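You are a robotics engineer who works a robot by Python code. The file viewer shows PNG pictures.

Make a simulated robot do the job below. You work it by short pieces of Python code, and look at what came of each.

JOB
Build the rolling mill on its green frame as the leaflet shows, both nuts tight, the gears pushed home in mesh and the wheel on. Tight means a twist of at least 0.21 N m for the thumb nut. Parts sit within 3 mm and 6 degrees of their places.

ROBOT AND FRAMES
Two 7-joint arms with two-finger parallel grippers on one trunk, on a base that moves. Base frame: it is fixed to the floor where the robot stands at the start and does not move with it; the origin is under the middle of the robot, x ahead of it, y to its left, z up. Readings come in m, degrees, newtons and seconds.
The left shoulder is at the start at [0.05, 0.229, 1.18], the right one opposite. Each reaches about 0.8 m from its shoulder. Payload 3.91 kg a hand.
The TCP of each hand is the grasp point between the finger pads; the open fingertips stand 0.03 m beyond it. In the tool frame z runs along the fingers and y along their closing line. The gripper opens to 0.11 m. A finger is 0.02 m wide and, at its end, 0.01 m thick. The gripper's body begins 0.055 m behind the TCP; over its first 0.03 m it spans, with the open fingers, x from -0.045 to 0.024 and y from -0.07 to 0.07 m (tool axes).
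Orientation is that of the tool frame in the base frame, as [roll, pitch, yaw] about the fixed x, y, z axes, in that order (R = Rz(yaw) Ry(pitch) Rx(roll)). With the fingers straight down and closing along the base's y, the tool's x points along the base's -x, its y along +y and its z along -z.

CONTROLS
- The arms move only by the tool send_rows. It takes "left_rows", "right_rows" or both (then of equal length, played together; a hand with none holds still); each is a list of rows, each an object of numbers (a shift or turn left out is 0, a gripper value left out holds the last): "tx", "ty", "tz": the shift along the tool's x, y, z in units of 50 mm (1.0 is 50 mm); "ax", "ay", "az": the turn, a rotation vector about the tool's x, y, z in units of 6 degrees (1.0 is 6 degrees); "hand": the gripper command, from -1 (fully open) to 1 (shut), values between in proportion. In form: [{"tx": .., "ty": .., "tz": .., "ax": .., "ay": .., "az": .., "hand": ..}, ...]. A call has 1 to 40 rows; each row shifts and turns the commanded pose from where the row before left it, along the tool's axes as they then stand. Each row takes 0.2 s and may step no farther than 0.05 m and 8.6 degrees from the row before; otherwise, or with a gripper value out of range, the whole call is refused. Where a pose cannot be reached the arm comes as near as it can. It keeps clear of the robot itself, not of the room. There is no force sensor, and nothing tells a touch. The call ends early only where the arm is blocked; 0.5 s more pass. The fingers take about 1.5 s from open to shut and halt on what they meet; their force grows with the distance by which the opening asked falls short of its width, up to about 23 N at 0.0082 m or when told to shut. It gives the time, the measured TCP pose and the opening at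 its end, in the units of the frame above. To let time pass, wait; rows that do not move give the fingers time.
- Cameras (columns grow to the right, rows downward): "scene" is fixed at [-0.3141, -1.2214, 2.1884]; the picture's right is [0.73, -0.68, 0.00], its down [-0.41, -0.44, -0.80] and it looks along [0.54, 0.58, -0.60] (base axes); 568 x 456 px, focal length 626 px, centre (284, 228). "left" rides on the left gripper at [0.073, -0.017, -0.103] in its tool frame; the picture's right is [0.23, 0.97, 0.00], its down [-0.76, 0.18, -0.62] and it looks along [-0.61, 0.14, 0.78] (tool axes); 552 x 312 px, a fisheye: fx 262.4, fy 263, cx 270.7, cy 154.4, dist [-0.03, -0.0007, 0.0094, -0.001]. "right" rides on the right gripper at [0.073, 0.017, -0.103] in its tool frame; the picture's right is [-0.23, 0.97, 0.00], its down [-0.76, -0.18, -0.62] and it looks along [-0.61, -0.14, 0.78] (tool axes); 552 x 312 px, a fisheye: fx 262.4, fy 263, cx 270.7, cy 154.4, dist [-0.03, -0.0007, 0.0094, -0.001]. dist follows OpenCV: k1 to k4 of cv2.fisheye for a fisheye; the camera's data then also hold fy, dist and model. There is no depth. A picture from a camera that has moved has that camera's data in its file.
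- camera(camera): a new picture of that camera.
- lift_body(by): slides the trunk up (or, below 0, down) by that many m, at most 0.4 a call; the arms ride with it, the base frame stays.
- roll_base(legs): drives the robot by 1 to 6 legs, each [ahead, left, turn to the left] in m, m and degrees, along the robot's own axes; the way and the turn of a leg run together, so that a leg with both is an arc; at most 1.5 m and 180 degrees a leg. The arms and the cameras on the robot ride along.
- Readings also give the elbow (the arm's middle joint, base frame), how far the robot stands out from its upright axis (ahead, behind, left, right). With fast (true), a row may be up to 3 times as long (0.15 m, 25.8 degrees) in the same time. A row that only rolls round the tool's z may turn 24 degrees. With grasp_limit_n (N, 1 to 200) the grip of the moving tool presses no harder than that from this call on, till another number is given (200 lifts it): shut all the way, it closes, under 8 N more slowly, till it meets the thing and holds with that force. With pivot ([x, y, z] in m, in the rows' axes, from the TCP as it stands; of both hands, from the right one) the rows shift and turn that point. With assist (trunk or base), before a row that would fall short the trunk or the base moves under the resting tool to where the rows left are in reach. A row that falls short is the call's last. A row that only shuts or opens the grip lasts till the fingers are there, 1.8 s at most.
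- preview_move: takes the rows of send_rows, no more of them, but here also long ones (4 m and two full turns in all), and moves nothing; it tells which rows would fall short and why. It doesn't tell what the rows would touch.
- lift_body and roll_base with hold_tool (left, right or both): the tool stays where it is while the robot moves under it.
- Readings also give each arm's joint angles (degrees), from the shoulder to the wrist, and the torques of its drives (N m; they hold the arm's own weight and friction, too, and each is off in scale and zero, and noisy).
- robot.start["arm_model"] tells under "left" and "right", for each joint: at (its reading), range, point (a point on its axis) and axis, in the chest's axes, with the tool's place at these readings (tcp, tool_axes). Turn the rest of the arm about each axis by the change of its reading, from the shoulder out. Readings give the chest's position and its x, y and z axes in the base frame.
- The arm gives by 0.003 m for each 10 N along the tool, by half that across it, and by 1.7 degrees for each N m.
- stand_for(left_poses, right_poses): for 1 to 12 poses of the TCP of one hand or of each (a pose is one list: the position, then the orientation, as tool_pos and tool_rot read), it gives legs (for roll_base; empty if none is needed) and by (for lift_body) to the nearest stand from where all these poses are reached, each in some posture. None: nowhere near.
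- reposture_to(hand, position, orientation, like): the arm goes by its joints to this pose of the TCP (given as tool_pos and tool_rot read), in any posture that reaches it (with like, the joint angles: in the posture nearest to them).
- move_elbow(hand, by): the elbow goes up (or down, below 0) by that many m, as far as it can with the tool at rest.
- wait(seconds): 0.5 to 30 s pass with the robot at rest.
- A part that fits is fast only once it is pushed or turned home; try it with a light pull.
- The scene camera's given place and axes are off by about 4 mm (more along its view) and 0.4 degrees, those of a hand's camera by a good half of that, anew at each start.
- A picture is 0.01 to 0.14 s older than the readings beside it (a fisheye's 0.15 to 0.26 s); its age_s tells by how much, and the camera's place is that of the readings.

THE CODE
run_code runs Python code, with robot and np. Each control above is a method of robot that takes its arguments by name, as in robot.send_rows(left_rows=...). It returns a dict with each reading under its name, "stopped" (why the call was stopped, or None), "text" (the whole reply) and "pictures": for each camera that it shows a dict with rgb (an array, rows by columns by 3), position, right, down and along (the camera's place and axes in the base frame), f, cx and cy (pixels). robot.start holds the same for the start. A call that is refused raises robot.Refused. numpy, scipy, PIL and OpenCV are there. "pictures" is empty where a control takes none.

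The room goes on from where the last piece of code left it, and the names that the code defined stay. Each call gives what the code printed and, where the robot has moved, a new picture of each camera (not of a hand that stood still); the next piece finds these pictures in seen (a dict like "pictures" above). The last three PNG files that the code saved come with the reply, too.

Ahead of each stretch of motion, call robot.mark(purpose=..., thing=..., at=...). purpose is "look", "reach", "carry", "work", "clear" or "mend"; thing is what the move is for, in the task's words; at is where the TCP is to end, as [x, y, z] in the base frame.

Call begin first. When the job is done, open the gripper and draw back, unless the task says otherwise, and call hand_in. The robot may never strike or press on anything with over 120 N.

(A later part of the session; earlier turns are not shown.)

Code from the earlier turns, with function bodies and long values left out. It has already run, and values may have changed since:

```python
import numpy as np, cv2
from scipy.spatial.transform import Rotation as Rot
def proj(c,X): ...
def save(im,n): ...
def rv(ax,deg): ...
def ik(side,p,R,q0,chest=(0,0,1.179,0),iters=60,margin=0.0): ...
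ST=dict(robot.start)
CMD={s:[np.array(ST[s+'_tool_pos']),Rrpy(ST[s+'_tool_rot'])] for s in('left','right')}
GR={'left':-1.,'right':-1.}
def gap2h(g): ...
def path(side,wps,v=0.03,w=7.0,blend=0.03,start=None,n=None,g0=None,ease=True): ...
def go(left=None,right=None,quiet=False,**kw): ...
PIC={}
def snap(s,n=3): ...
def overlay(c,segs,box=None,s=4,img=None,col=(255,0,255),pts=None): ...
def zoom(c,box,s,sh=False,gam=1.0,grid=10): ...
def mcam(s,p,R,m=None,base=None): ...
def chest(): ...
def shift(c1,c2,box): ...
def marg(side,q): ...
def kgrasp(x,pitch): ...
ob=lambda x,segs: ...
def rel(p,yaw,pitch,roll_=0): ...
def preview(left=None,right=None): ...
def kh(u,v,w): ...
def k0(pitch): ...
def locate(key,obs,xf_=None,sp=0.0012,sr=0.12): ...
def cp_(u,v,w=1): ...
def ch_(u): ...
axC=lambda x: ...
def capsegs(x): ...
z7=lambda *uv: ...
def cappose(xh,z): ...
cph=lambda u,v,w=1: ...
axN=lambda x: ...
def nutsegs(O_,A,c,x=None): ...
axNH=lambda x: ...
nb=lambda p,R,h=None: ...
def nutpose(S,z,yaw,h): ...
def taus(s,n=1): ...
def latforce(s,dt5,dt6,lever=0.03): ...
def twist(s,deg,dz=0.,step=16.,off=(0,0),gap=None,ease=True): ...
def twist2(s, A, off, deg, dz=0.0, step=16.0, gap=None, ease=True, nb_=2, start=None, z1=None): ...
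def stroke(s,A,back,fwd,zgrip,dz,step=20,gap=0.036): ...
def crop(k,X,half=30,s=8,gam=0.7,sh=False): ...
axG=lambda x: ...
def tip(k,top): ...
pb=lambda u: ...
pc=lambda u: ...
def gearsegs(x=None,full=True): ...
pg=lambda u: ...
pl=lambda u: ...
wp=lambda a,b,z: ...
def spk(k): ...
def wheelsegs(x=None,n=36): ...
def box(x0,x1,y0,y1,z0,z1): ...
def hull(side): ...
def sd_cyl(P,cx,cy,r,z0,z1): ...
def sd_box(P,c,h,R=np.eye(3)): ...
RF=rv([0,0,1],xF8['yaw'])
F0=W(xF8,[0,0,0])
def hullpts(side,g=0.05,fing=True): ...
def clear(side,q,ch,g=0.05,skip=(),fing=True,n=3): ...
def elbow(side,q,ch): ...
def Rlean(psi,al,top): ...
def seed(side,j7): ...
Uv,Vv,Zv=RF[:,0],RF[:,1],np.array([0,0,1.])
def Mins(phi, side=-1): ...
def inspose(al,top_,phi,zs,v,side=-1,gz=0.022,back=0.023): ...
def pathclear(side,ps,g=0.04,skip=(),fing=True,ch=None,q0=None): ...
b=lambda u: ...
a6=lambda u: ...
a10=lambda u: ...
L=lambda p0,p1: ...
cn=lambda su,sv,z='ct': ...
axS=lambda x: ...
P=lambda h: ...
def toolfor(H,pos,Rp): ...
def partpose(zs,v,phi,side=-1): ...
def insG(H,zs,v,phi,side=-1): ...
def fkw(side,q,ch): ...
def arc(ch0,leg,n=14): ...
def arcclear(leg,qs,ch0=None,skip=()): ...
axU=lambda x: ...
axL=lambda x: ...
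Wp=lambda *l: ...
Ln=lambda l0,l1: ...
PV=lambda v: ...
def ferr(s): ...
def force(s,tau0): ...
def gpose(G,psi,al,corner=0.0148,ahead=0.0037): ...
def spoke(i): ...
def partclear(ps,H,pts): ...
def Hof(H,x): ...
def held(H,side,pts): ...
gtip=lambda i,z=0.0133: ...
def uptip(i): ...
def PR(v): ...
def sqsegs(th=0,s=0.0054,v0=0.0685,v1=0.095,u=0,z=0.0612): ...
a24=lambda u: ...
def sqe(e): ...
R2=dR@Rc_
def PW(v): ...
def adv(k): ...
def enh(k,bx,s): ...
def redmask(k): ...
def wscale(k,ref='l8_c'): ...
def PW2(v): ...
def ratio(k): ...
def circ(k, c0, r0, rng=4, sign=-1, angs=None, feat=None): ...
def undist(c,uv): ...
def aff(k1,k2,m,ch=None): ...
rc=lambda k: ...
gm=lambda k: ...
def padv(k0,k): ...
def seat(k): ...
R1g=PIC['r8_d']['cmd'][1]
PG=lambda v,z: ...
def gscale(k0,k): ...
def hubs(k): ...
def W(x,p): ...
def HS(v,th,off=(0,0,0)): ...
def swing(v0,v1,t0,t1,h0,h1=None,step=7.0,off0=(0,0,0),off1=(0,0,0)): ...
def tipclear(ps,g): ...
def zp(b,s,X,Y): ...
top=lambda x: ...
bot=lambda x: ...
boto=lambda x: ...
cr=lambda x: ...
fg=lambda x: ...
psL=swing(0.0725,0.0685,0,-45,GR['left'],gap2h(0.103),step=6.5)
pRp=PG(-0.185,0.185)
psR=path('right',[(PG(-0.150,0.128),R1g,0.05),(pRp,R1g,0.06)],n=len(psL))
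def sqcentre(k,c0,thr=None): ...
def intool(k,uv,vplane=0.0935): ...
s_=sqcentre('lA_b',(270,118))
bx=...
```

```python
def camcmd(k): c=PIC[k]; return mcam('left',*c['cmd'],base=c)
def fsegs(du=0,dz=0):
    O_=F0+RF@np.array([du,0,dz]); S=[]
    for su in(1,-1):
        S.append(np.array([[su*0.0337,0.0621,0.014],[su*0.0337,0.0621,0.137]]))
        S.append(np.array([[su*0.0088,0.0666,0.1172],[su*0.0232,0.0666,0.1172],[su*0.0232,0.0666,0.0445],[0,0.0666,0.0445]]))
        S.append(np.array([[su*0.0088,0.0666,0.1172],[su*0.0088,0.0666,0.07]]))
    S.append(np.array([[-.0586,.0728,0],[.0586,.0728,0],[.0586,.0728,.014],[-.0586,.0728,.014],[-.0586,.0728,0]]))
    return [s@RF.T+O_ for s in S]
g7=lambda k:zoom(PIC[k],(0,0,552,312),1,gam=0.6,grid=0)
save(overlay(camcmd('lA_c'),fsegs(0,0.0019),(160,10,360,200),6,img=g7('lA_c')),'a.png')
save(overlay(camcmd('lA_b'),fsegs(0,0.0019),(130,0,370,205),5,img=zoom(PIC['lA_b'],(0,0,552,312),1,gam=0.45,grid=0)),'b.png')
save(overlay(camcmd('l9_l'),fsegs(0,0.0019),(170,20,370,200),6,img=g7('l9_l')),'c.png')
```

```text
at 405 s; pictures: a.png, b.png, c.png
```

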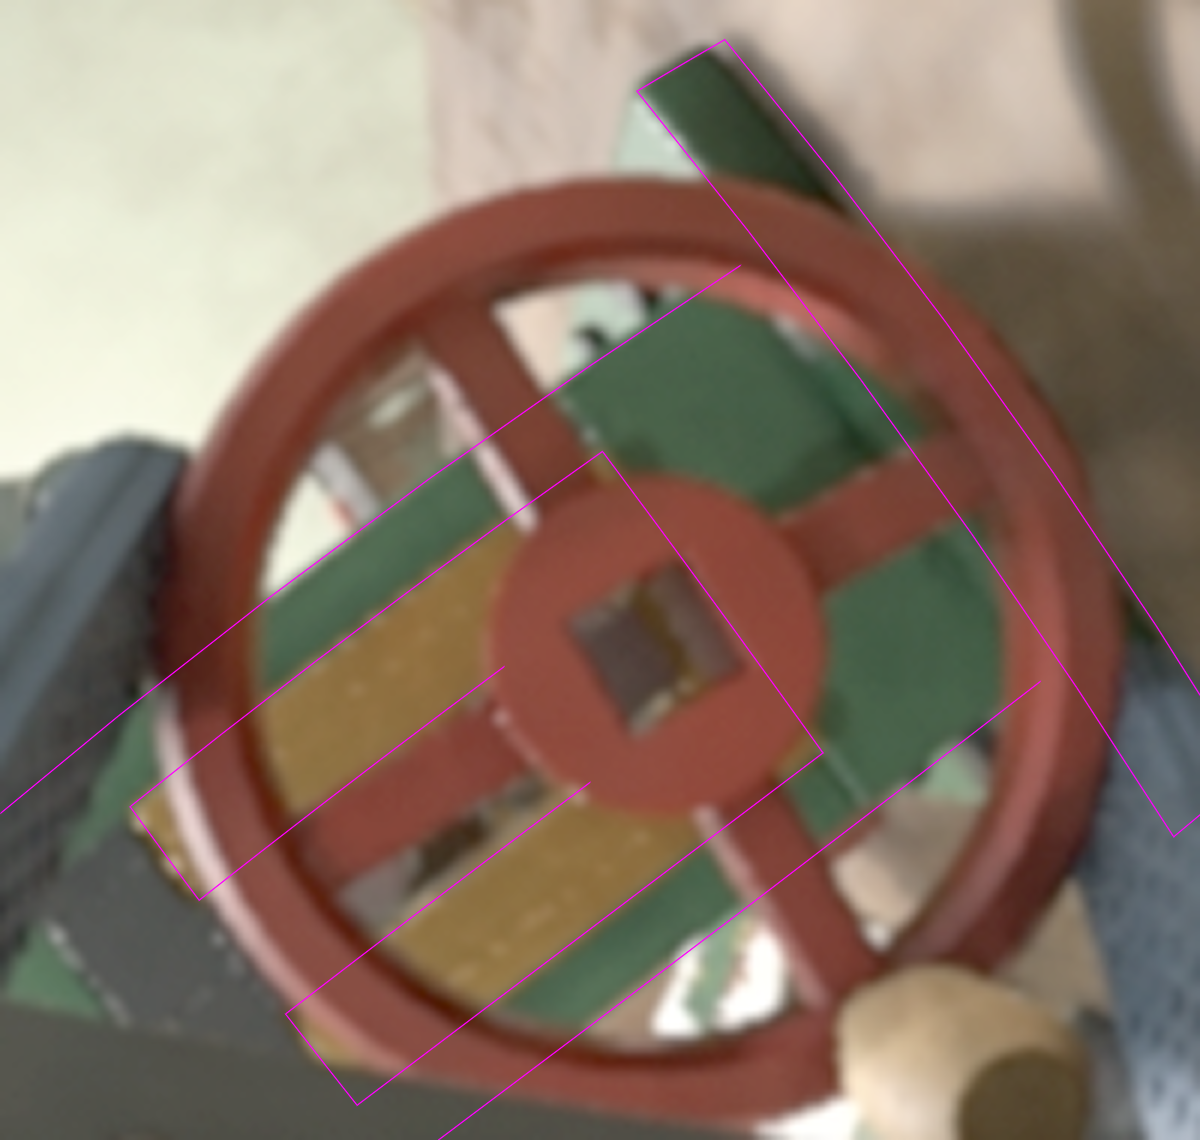

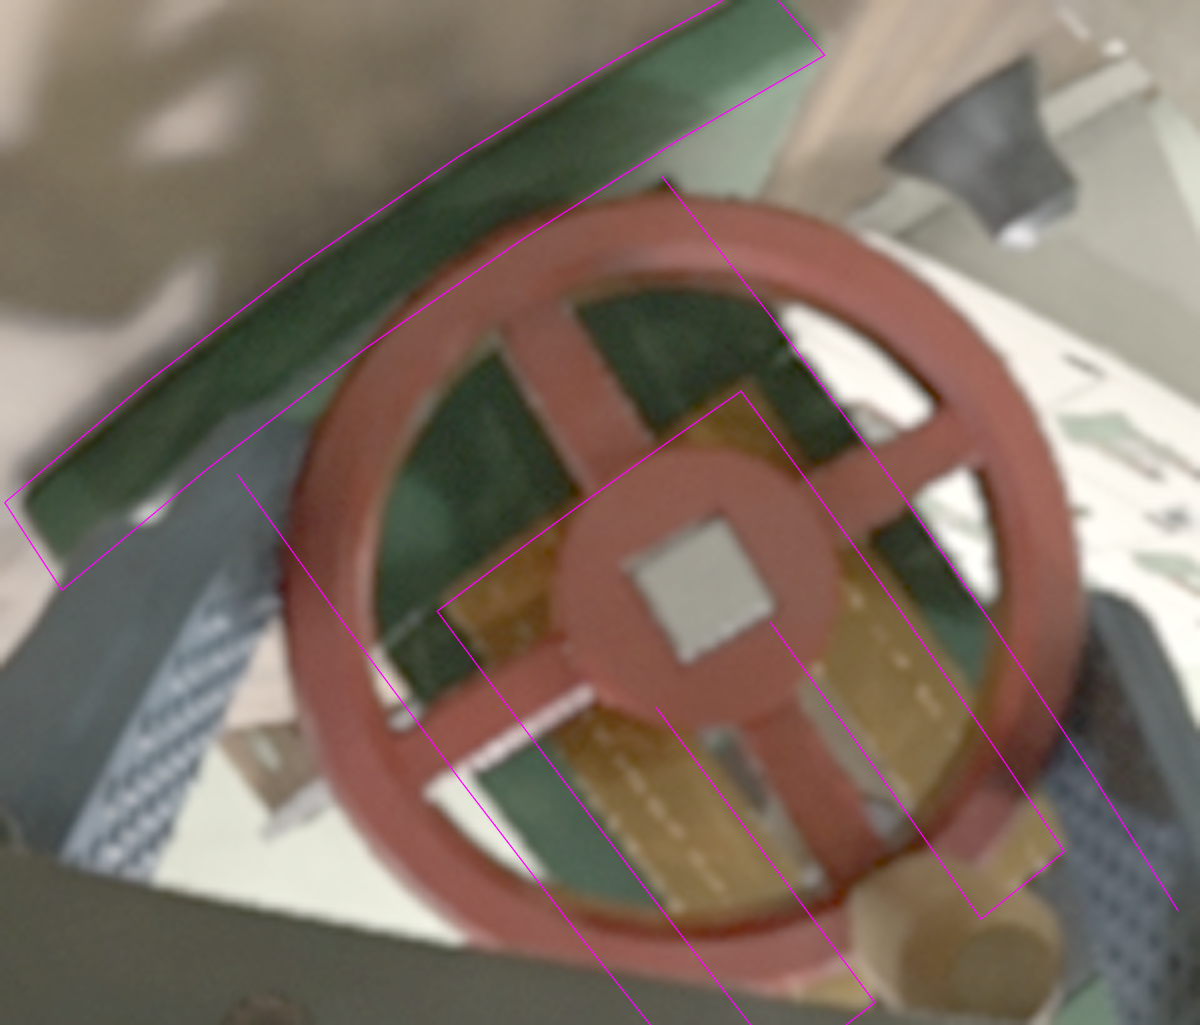

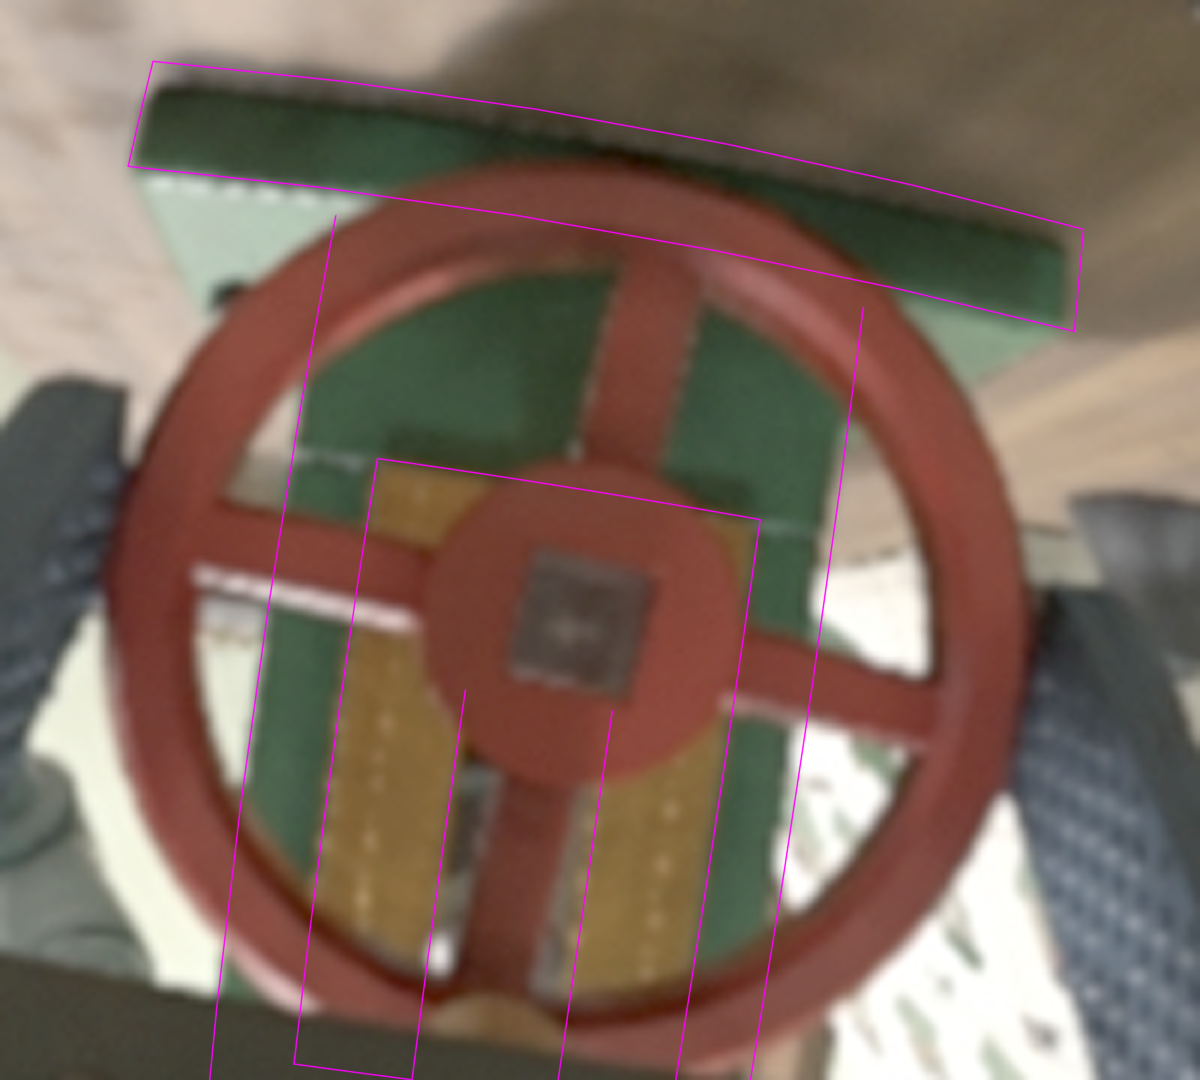

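```python
o1=(0,0,0.0021)
go(left=path('left',[HS(0.0965,45,o1)],n=2,ease=False),quiet=True)
PIC['lA_d']=snap('left',4); tau6=taus('left').copy(); print(ferr('left'))
print([shift(PIC['lA_c'],PIC['lA_d'],b) for b in [(258,14,286,38),(178,140,186,152) if 0 else (168,150,200,178),(225,158,255,178),(400,92,440,128)]])
save(np.vstack([np.hstack([zoom(PIC[k],bx,12,gam=0.7) for k in ['lA_c','lA_d']]),np.hstack([enh(k,bx,12) for k in ['lA_c','lA_d']])]),'c.png')
```

```text
[-0.6 -0.4 -1.9]
[(array([ 2.13, -1.  ]), 0.999), (array([-0.1 , -0.12]), 0.987), (array([0.37, 0.15]), 0.976), (array([4.32, 1.33]), 0.873)]
at 405 s; pictures: scene, left, c.png
```

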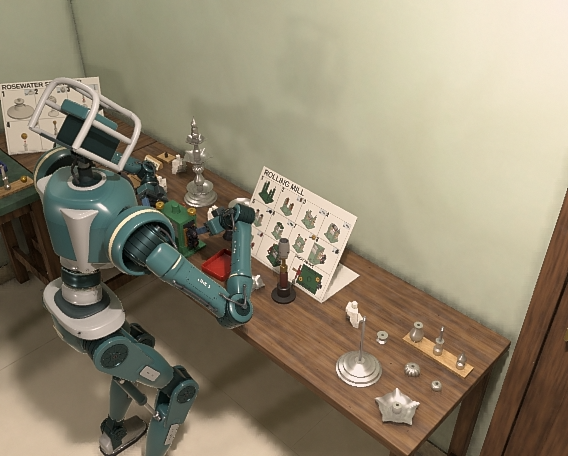

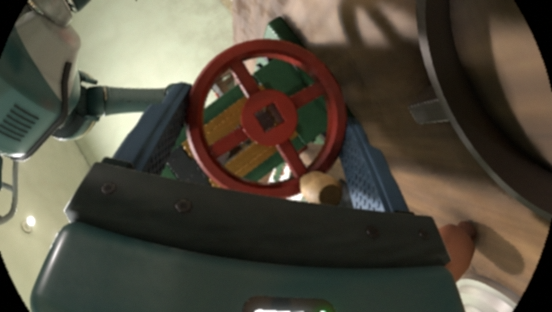

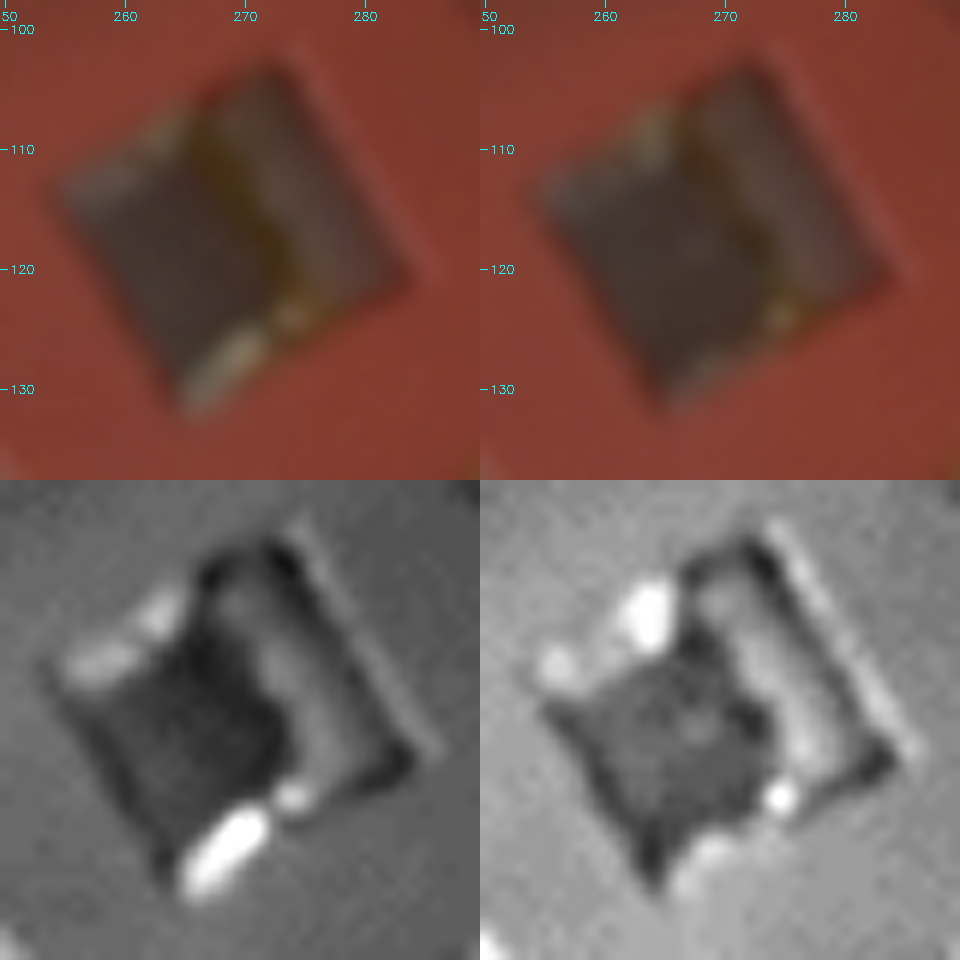

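```python
o2=(0,0,0.0025)
robot.mark(purpose='mend',thing='wheel',at=HS(0.069,45)[0].tolist())
go(left=[(*HS(0.0950,45,o2),1.0)]+path('left',[HS(0.087,45,o2)],n=3,ease=False,start=HS(0.0950,45,o2)),quiet=True)
Fw=force('left',tau6); e_=ferr('left'); print('entry',e_,Fw)
PIC['lA_e']=snap('left',2)
if abs(Fw[1])<6 and e_[1]<2.8:
    o3=(0,0,0.0012)
    go(left=path('left',[HS(0.0675,45,o3)],v=0.007),quiet=True)
    PIC['lA_f']=snap('left',2); print('on',ferr('left'),force('left',tau6))
save(np.hstack([zoom(PIC[k],bx,10,gam=0.7) for k in ['lA_e','lA_f'] if k in PIC]),'c.png')
```

```text
entry [-0.1 -0.7  0.2] [-0.8  0.3  0.9]
on [-1.  -0.5 -0.2] [-1.9 -2.   1.3]
at 408 s; pictures: scene, left, c.png
```

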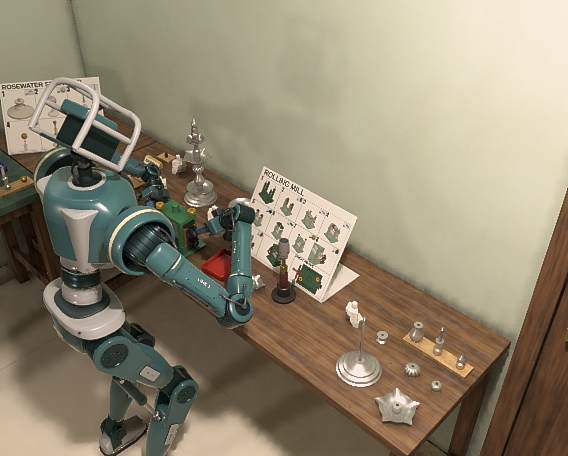

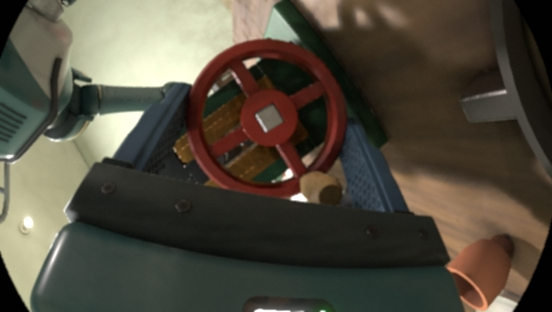

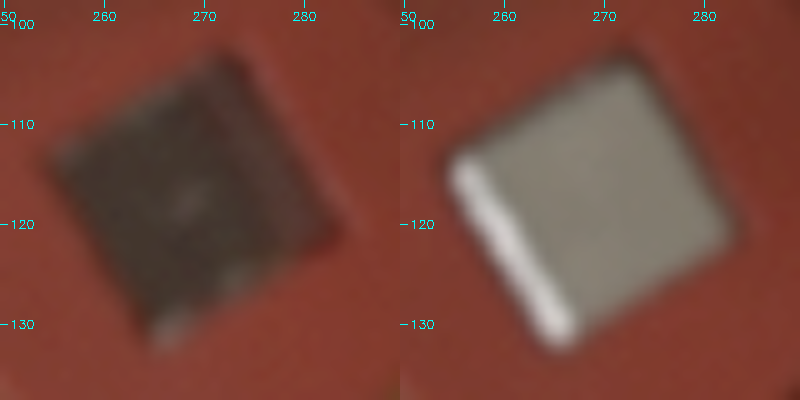

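```python
robot.mark(purpose='mend',thing='wheel',at=HS(0.0685,-45)[0].tolist())
hO=gap2h(0.11)
ps=[(*HS(0.0675,45,o3),hO)]+swing(0.0675,0.0685,45,-45,hO,hO,step=7.5,off0=o3)
ps[-1]=(ps[-1][0],ps[-1][1],gap2h(0.103)); ps[-2]=(ps[-2][0],ps[-2][1],gap2h(0.106))
go(left=ps)
PIC['lB_a']=snap('left',3); s_=sqcentre('lB_a',(270,118)); print(s_,intool('lB_a',s_[0]))
save(cv2.resize(PIC['lB_a']['rgb'],None,fx=2,fy=2,interpolation=cv2.INTER_CUBIC),'a.png')
```

```text
left t 412.3 pos [0.5787 0.4159 0.871 ] err mm [-1.3 -0.7  0.3] rot err [0.12 0.12 0.11] gap 0.1032 
   q [26.2, 82.7, -74.0, 117.9, 11.8, 18.0, -15.4] tau [7.71, 8.51, 6.16, 4.13, 0.25, 1.1, 0.09]
   chest [0.2302, 0.1912, 1.1824] base [0.2316, 0.1914, -0.5]
(array([270.57699075, 118.89881184]), np.float64(22.84), 60.9) (array([ 5.62,  0.74, 14.77]), array([ 0.44, 93.5 , 63.87]))
at 412 s; pictures: scene, left, a.png
```

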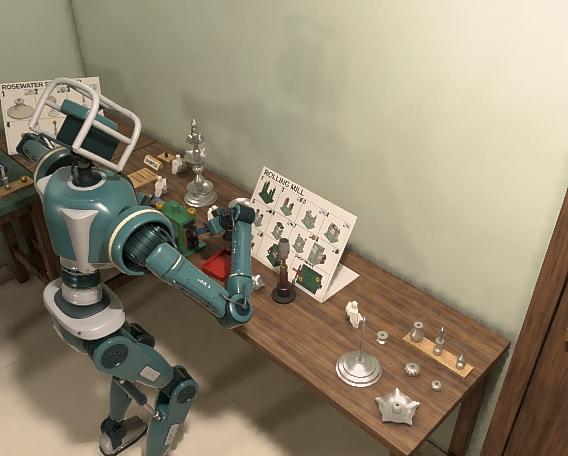

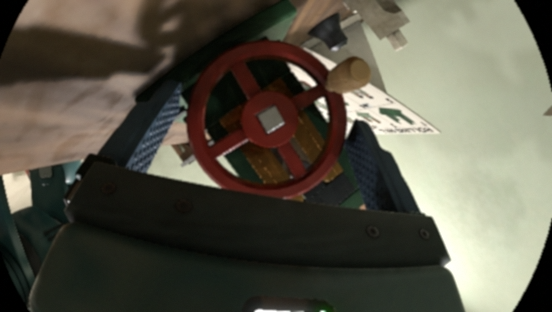

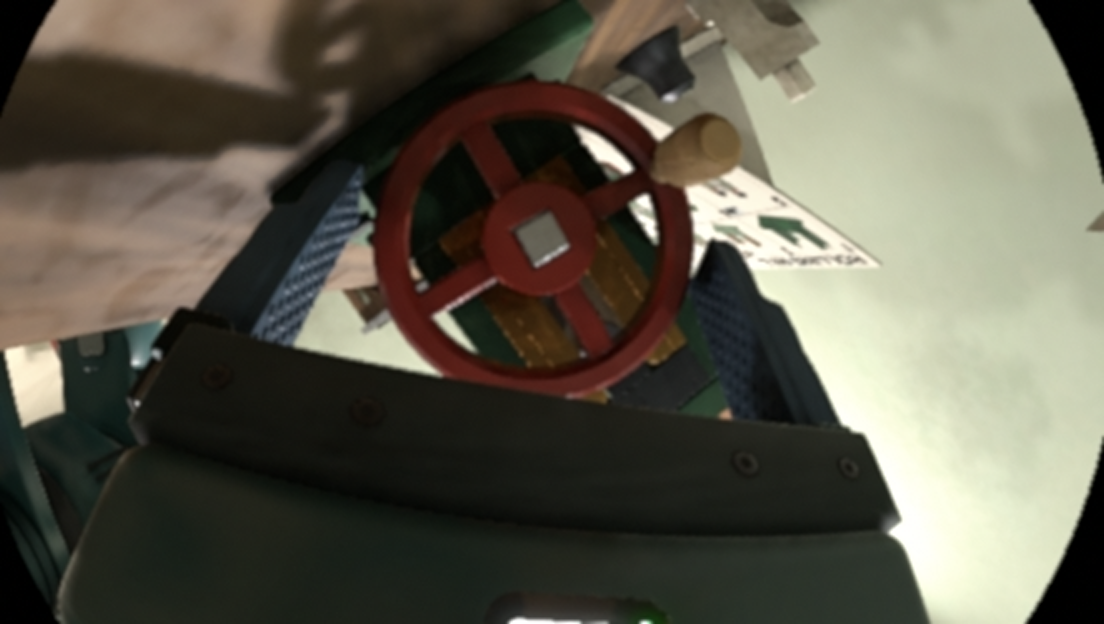

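```python
robot.mark(purpose='mend',thing='wheel',at=HS(0.0985,45,o1)[0].tolist())
go(left=[(*HS(0.0685,-45),1.0)],quiet=True)
PIC['lB_b']=snap('left',3); s_=sqcentre('lB_b',(270,118)); print(s_,intool('lB_b',s_[0]),ferr('left'),ST['left_finger_gap'])
def spin(k0,k):
    m=np.zeros((312,552),np.uint8); cv2.circle(m,(268,117),62,255,-1); cv2.circle(m,(269,117),30,0,-1); m[165:]=0
    M=np.eye(2,3,dtype=np.float32); cc,M=cv2.findTransformECC(rc(k0),rc(k),M,cv2.MOTION_EUCLIDEAN,(3,200,1e-7),m,5)
    return round(cc,3),round(float(np.degrees(np.arctan2(M[1,0],M[0,0]))),2),(M@np.array([269.5,117,1])-[269.5,117]).round(2)
sp_=spin('lA_b','lB_b'); print('spin',sp_)
go(left=path('left',[HS(0.1030,-45,(0,0,0.0006))],v=0.012),quiet=True)
PIC['lB_c']=snap('left',1); print('off',ferr('left'),ST['left_finger_gap'],spin('lB_b','lB_c'))
if 0.087<ST['left_finger_gap']<0.092 and abs(ferr('left')[1])<3:
    TH=45-float(np.clip(sp_[1],-2,2))
    go(left=swing(0.1030,0.0985,-45,TH,1.0,step=7.5,off0=(0,0,0.0006),off1=(0,0,0.0021)))
    PIC['lB_d']=snap('left',4); tau7=taus('left').copy(); print(TH,spin('lA_d','lB_d'))
    print([shift(PIC['lA_d'],PIC['lB_d'],b) for b in [(258,14,286,38),(168,150,200,178),(225,158,255,178)]])
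    save(np.vstack([np.hstack([zoom(PIC[k],bx,12,gam=0.7) for k in ['lA_d','lB_d']]),np.hstack([enh(k,bx,12) for k in ['lA_d','lB_d']])]),'c.png')
```

```text
(array([269.77411966, 117.64448276]), np.float64(22.96), 59.7) (array([ 6.07,  0.21, 15.08]), array([ 0.49, 93.5 , 63.11])) [-1.2 -0.6  0.3] 0.0893
spin (0.993, -0.12, array([-0.79,  0.56]))
off [-0.5 -1.  -0.5] 0.0893 (0.86, -0.21, array([0.27, 0.63]))
left t 418.0 pos [0.5965 0.4466 0.8726] err mm [ 0.  -1.  -0.5] rot err [-0.26  0.15 -0.17] gap 0.0893 
   q [58.0, 64.2, -89.2, 83.4, -32.9, 78.1, 111.1] tau [14.28, 5.28, 8.8, 2.56, 1.99, 1.03, 0.01]
   chest [0.2302, 0.19, 1.18] base [0.2316, 0.1914, -0.5]
45.12 (0.983, -0.21, array([-0.4 ,  0.73]))
[(array([ 1.42, -1.1 ]), 0.998), (array([-0.45, -1.02]), 0.969), (array([1.29, 0.77]), 0.984)]
at 418 s; pictures: scene, left, c.png
```

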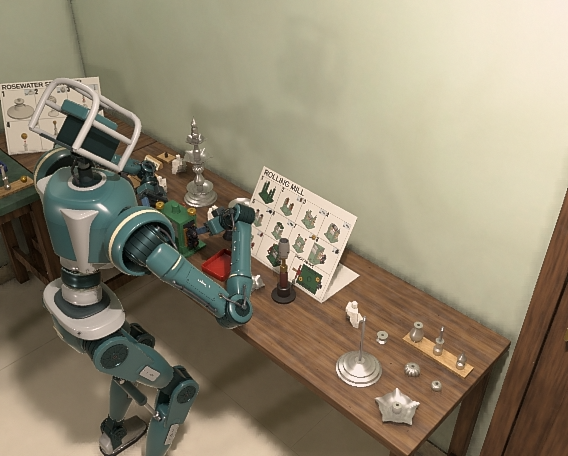

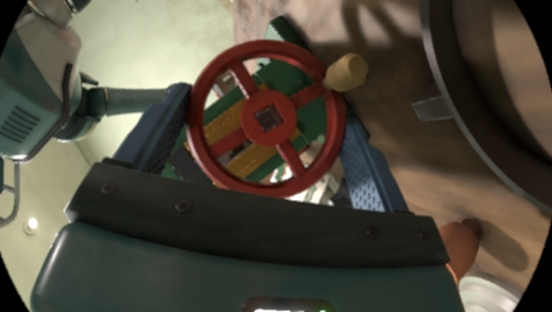

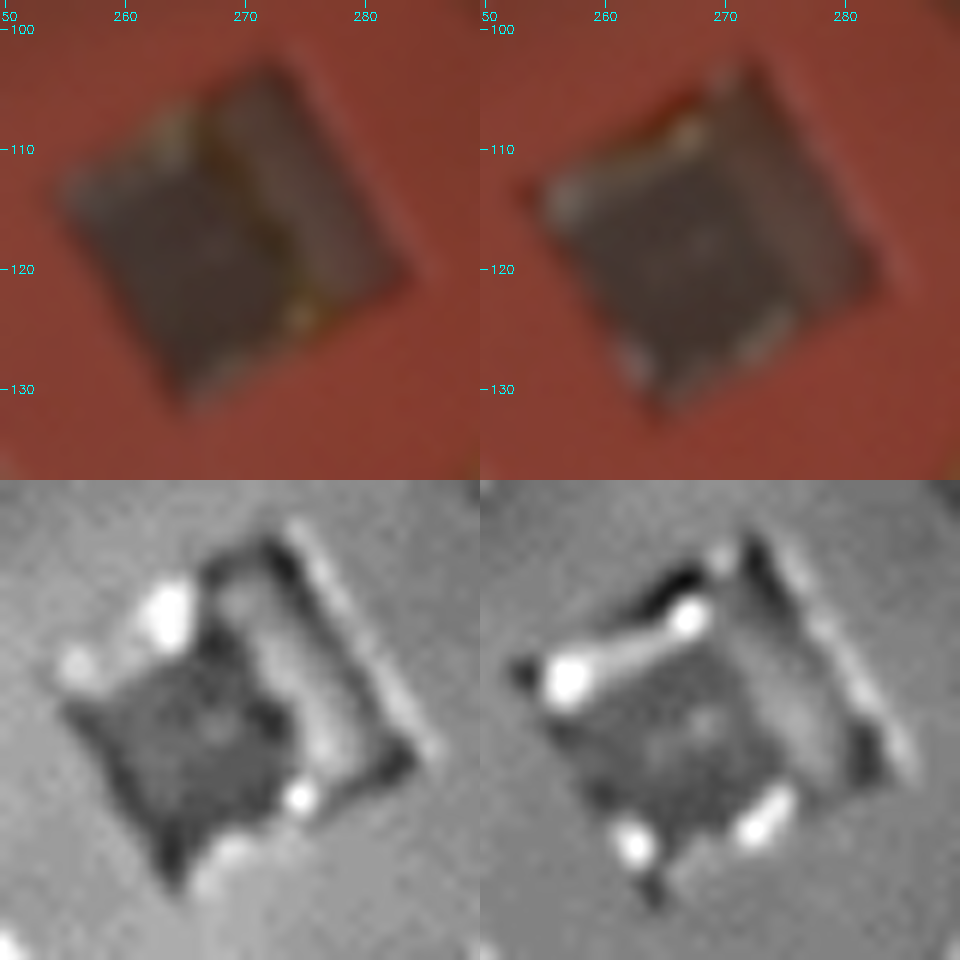

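```python
o4=(0.0002,0,0.0018); o5=(0.0002,0,0.0008)
robot.mark(purpose='carry',thing='wheel',at=HS(0.067,TH,o5)[0].tolist())
go(left=path('left',[HS(0.087,TH,o4)],n=4,ease=False),quiet=True)
Fw=force('left',tau7); e_=ferr('left'); print('entry',e_,Fw)
if abs(Fw[1])<6 and e_[1]<2.8:
    robot.mark(purpose='work',thing='wheel',at=HS(0.061,TH,o5)[0].tolist())
    go(left=path('left',[HS(0.0612,TH,o5)],v=0.007),quiet=True)
    PIC['lB_e']=snap('left',4); print('pressed',ferr('left'),force('left',tau7),ST['left_finger_gap'])
    print([shift(PIC['lA_f'],PIC['lB_e'],b) for b in [(262,0,296,26),(365,118,392,152),(168,130,196,165)]],spin('lA_f','lB_e'))
    save(np.hstack([zoom(PIC[k],bx,10,gam=0.7) for k in ['lA_f','lB_e']]),'c.png')
```

```text
entry [-0.6 -1.3 -0.9] [ 0.3 -0.3  1.8]
pressed [-0.2  4.7 -1.4] [  1.  -13.7   0.3] 0.0893
[(array([ 0.18, -0.93]), 1.0), (array([0.75, 0.36]), 0.995), (array([-0.45,  0.7 ]), 0.954)] (0.984, 0.77, array([ 0.37, -0.33]))
at 421 s; pictures: scene, left, c.png
```

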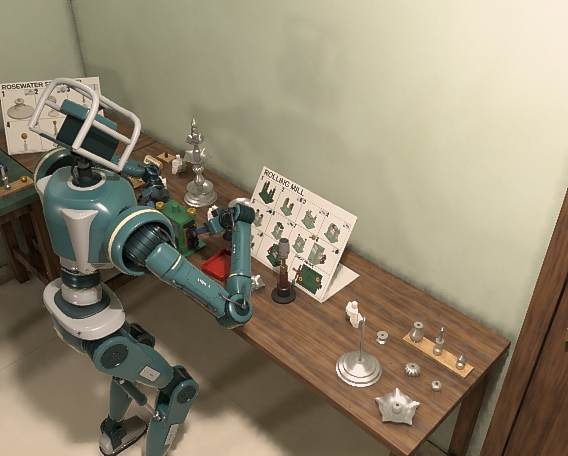

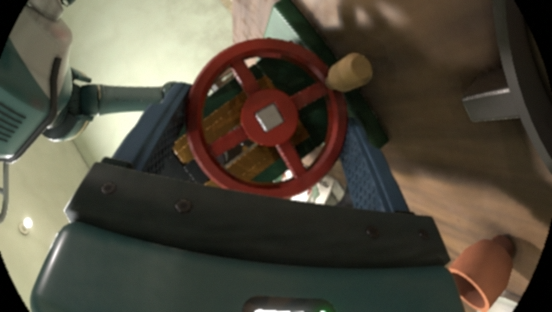

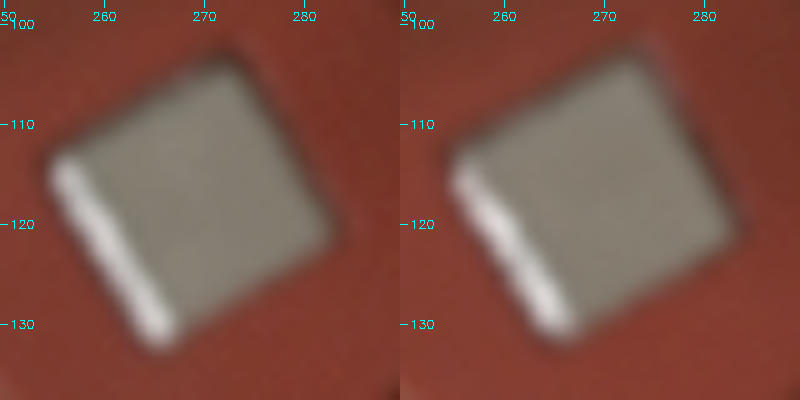

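```python
robot.mark(purpose='work',thing='wheel',at=HS(0.0702,TH,o5)[0].tolist())
go(left=path('left',[HS(0.0702,TH,o5)],n=4),quiet=True)
PIC['lB_f']=snap('left',4); print('pull',ferr('left'),force('left',tau7),ST['left_finger_gap'])
def padv2(k0,k):
    a_=shift(PIC[k0],PIC[k],(262,0,296,26))[0]; b_=shift(PIC[k0],PIC[k],(365,118,392,152))[0]; return round(float((b_-a_)@np.array([0.6,0.8])/178*157/0.85),2)
print('hand advance',padv2('lB_e','lB_f'),'lA_f',padv2('lB_e','lA_f'),spin('lB_e','lB_f'))
save(np.hstack([zoom(PIC[k],bx,10,gam=0.7) for k in ['lB_e','lB_f']]),'c.png')
```

```text
pull [ 1.2 -1.1 -0. ] [ 0.7  0.6 -2.7] 0.0892
hand advance -3.12 lA_f -1.46 (0.977, 0.59, array([-0.13,  0.19]))
at 423 s; pictures: scene, left, c.png
```

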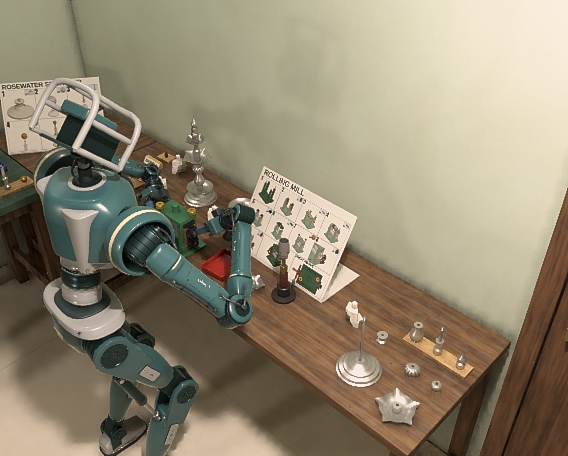

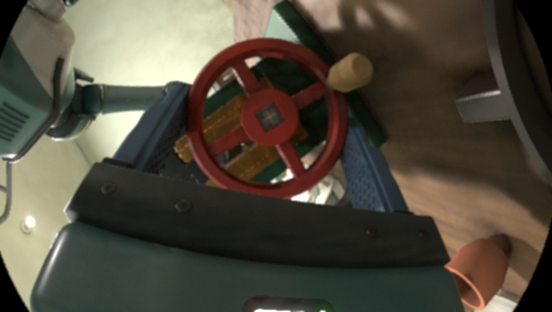

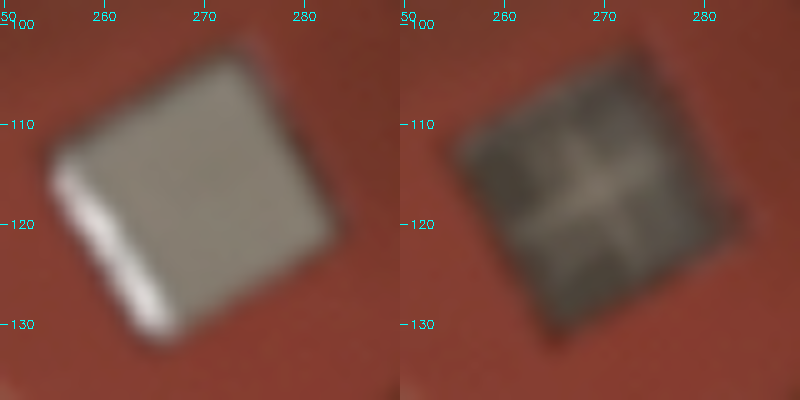

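```python
robot.mark(purpose='work',thing='wheel',at=HS(0.0612,TH,o5)[0].tolist())
go(left=path('left',[HS(0.0612,TH,o5)],n=3,ease=False),quiet=True)
print('pressed',ferr('left'),force('left',tau7))
robot.mark(purpose='clear',thing='wheel',at=HS(0.0645,TH,o5)[0].tolist())
go(left=[(*HS(0.0645,TH,o5),1.0),(*HS(0.0645,TH,o5),gap2h(0.108))])
PIC['lB_g']=snap('left',4)
save(np.hstack([zoom(PIC[k],bx,10,gam=0.7) for k in ['lB_e','lB_g']]),'c.png')
REnd=rv([0,0,1],40)@rv(Uv,25)@R2; pEnd=F0+RF@np.array([-0.095,0.125,0.19])
psE=path('left',[HS(0.098,TH,(0,0,0.004))+(0.108,),(HS(0.112,25)[0]+[0,0,0.06],HS(0.112,25)[1],0.09),(pEnd,REnd,0.08)],v=0.025,w=7.5,blend=0.015)
pathclear('left',psE,g=0.108,skip=('frame',))
cE=mcam('left',pEnd,REnd); print(proj(cE,np.array([F0+RF@np.array(p_) for p_ in [[0,0.09,0.06],[-0.02,0,0.06],[-0.02,0,0.1],[0,0,0.17],[0,-0.09,0.06]]])).round(0))
WPw=np.array([F0+RF@np.array([r_*np.cos(a_),v_,0.0615+r_*np.sin(a_)]) for a_ in np.radians(np.arange(0,360,10)) for r_,v_ in((0.046,0.083),(0.046,0.09),(0.04,0.091),(0.015,0.094))]+[F0+RF@np.array([0,v_,0.03]) for v_ in(0.1,0.115,0.13)])
def fing2(p,R,g): return np.array([[x,sg*(g/2+t),z] for sg in(1,-1) for x in(-.01,0,.01) for z in np.arange(-0.05,0.036,0.005) for t in(0,0.01)])@R.T+p
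print('finger-wheel mm',[round(1000*np.min(np.linalg.norm(fing2(p,R,0.11*(1-h)/2)[:,None]-WPw[None],axis=2))) for p,R,h in psE])
```

```text
pressed [-0.1  4.1 -1.6] [ 2.1 -9.7 -4.8]
left t 424.4 pos [0.5969 0.4127 0.8731] err mm [-1.8 -1.   1.3] rot err [-0.08  0.11 -0.45] gap 0.1069 
   q [58.2, 61.9, -89.1, 86.8, -34.1, 73.6, 114.7] tau [12.55, 4.09, 7.56, 0.26, 0.57, -0.81, 0.02]
   chest [0.2295, 0.1895, 1.1816] base [0.2316, 0.1914, -0.5]
left 13 rows; end q [ 125.  104. -131.  144.  -94.   63.  172.] err 0.0423 margin 0 [((0.017, 0), 'cup'), ((0.019, 0), 'table'), ((0.025, 1), 'ring'), ((0.042, 1), 'figB'), ((0.064, 3), 'lamp')]
[[311.  70.]
 [237.  88.]
 [232. 117.]
 [237. 183.]
 [205. 116.]]
finger-wheel mm [6, 6, 10, 15, 23, 28, 31, 36, 44, 54, 66, 75, 80]
at 424 s; pictures: scene, left, c.png
```

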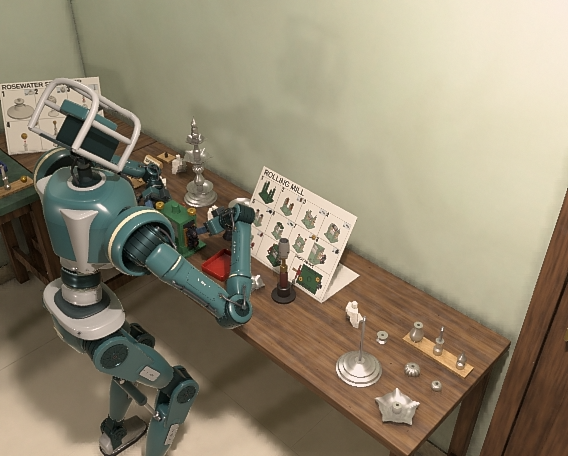

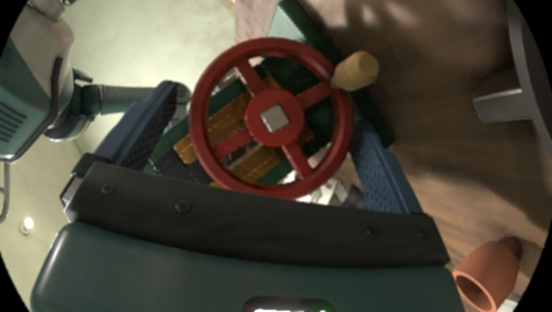

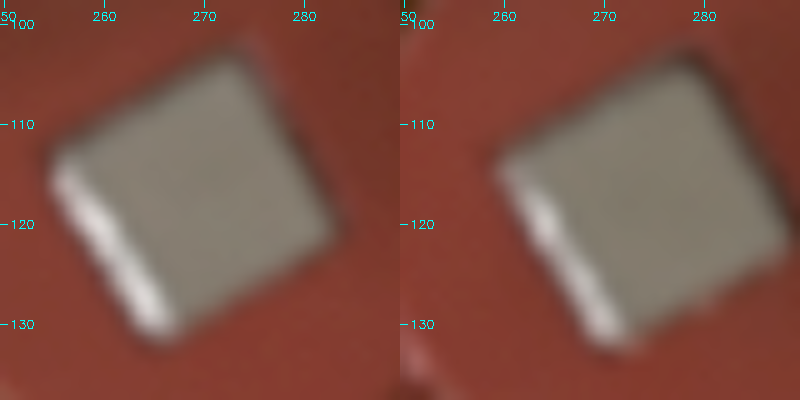

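```python
q0=np.array(ST['left_joint angles']); ch=chest(); Rn=CMD['left'][1]; out=[]
tg=np.array([F0+RF@np.array(p_) for p_ in [[0,0.09,0.06],[0,0.07,0.075],[0,0.039,0.08],[0,-0.039,0.08],[0,0.05,0.16],[0,-0.05,0.16]]])
for yaw in(0,10,20,30):
  for pit in(15,25,35,45):
    for th in(0,15,30):
      R_=rv([0,0,1],yaw)@rv(Uv,pit)@rv(Vv,th)@R2
      for u_ in(-0.12,-0.09,-0.06):
        for v_ in(0.10,0.13):
          for z_ in(0.17,0.2):
            p_=F0+RF@np.array([u_,v_,z_]); c_=mcam('left',p_,R_); uv=proj(c_,tg)
            if (uv[:,1].min()<8) or (uv[:,1].max()>185) or uv[:,0].min()<195 or uv[:,0].max()>345: continue
            q,e,er=ik('left',p_,R_,q0,ch)
            if e>0.001 or marg('left',q)<12: continue
            d_=tg[2]-c_['position']; ang=np.degrees(np.arccos(abs(d_@Vv)/np.linalg.norm(d_)))
            out.append((round(ang),round(np.degrees(np.linalg.norm(Rot.from_matrix(Rn.T@R_).as_rotvec()))),yaw,pit,th,u_,v_,z_,q.round(0).tolist()))
out.sort(reverse=True); print(len(out)); [print(o_) for o_ in out[:14]];
```

```text
0
at 424 s; pictures: none, as the robot has not moved
```

```python
out=[]; nv=0
for yaw in(-10,0,15,30):
  for pit in(10,25,40,55):
    for th in(-15,0,20):
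      R_=rv([0,0,1],yaw)@rv(Uv,pit)@rv(Vv,th)@R2
      for u_ in(-0.10,-0.06,-0.02):
        for v_ in(0.11,0.15):
          for z_ in(0.16,0.21):
            p_=F0+RF@np.array([u_,v_,z_]); c_=mcam('left',p_,R_); uv=proj(c_,tg[:4])
            if (uv[:,1].min()<8) or (uv[:,1].max()>180) or uv[:,0].min()<185 or uv[:,0].max()>420: continue
            nv+=1; q=q0
            for f_ in(0.35,0.7,1.0):
                q,e,er=ik('left',CMD['left'][0]*(1-f_)+p_*f_,Rn@Rot.from_rotvec(f_*Rot.from_matrix(Rn.T@R_).as_rotvec()).as_matrix(),q,ch)
            if e>0.001 or marg('left',q)<8: continue
            d_=tg[2]-c_['position']; ang=np.degrees(np.arccos(abs(d_@Vv)/np.linalg.norm(d_)))
            out.append((round(ang),round(np.degrees(np.linalg.norm(Rot.from_matrix(Rn.T@R_).as_rotvec()))),yaw,pit,th,u_,v_,z_,q.round(0).tolist()))
out.sort(reverse=True); print(nv,len(out)); [print(o_) for o_ in out[:16]];
```

```text
332 128
(58, 74, -10, 55, 0, -0.02, 0.11, 0.21, [93.0, 66.0, -90.0, 132.0, -88.0, 91.0, 148.0])
(58, 70, 0, 55, 0, -0.02, 0.11, 0.21, [94.0, 66.0, -90.0, 132.0, -88.0, 91.0, 158.0])
(54, 47, 0, 40, 20, -0.06, 0.11, 0.21, [88.0, 76.0, -86.0, 132.0, -72.0, 83.0, 162.0])
(53, 50, -10, 40, 20, -0.06, 0.11, 0.21, [88.0, 74.0, -87.0, 130.0, -71.0, 86.0, 153.0])
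(52, 50, -10, 40, 20, -0.02, 0.11, 0.21, [89.0, 69.0, -88.0, 122.0, -71.0, 87.0, 149.0])
(52, 47, 0, 40, 20, -0.02, 0.11, 0.21, [89.0, 71.0, -88.0, 124.0, -72.0, 84.0, 158.0])
(51, 63, -10, 40, 0, -0.02, 0.11, 0.21, [88.0, 74.0, -85.0, 130.0, -80.0, 80.0, 137.0])
(51, 60, 0, 40, 0, -0.02, 0.11, 0.21, [88.0, 75.0, -86.0, 132.0, -82.0, 78.0, 147.0])
(50, 75, -10, 40, -15, -0.02, 0.11, 0.21, [86.0, 79.0, -84.0, 135.0, -86.0, 73.0, 126.0])
(50, 36, 15, 25, 20, -0.06, 0.11, 0.21, [80.0, 89.0, -83.0, 135.0, -68.0, 65.0, 160.0])
(48, 47, 0, 40, 20, -0.06, 0.15, 0.21, [86.0, 83.0, -85.0, 130.0, -71.0, 85.0, 153.0])
(48, 36, 15, 25, 20, -0.02, 0.11, 0.21, [82.0, 83.0, -85.0, 127.0, -67.0, 67.0, 159.0])
(47, 57, 15, 40, 0, -0.02, 0.15, 0.21, [87.0, 84.0, -84.0, 133.0, -84.0, 78.0, 155.0])
(47, 50, -10, 40, 20, -0.06, 0.15, 0.21, [87.0, 81.0, -85.0, 129.0, -70.0, 88.0, 145.0])
(47, 35, 0, 25, 20, -0.06, 0.11, 0.21, [81.0, 84.0, -84.0, 130.0, -63.0, 73.0, 146.0])
(46, 50, -10, 40, 20, -0.02, 0.15, 0.21, [88.0, 75.0, -87.0, 120.0, -70.0, 89.0, 142.0])
at 424 s; pictures: none, as the robot has not moved
```

```python
REnd=rv(Uv,40)@rv(Vv,20)@R2; pEnd=F0+RF@np.array([-0.06,0.13,0.215])
pm_,Rm_=HS(0.112,40)
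psE=path('left',[HS(0.100,TH,(0.001,0,0.002))+(0.108,),(pm_+[0,0,0.05],Rm_,0.108),(pEnd,REnd,0.108)],v=0.025,w=7.5,blend=0.015)
pathclear('left',psE,g=0.108); print('finger-wheel mm',[round(1000*np.min(np.linalg.norm(fing2(p,R,0.108)[:,None]-WPw[None],axis=2))) for p,R,h in psE])
r=preview(left=psE)
if 'every row is in reach' in r['text']:
    robot.mark(purpose='clear',thing='wheel',at=pEnd.tolist())
    go(left=psE)
    PIC['lF']=snap('left',6); PIC['rF']=snap('right',6); PIC['sF']=snap('scene',4)
    save(zoom(PIC['lF'],(140,0,400,210),5,gam=0.7,sh=True,grid=20),'a.png')
    save(zoom(PIC['rF'],(190,0,360,150),6,gam=0.7,sh=True,grid=20),'b.png')
    save(zoom(PIC['sF'],(120,110,380,310),4,sh=True,grid=0),'c.png')
```

```text
left 12 rows; end q [ 84.  80. -81. 131. -71.  85. 158.] err 0.0 margin 13 [((0.016, 0), 'cup'), ((0.019, 0), 'table'), ((0.023, 0), 'frame'), ((0.024, 1), 'ring'), ((0.04, 1), 'figB')]
finger-wheel mm [7, 7, 12, 17, 21, 23, 27, 33, 43, 56, 65, 70]
every row is in reach
left t 427.3 pos [0.5269 0.4412 1.0121] err mm [-1.1  0.1 -1.4] rot err [-0.    0.01  0.04] gap 0.1079 
   q [81.2, 79.9, -78.2, 131.8, -71.5, 85.6, 158.4] tau [10.12, 2.46, 7.36, -0.07, 0.39, 0.11, 0.12]
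   chest [0.2298, 0.1897, 1.1815] base [0.2316, 0.1914, -0.5]
at 427 s; pictures: scene, left, a.png, b.png, c.png
```

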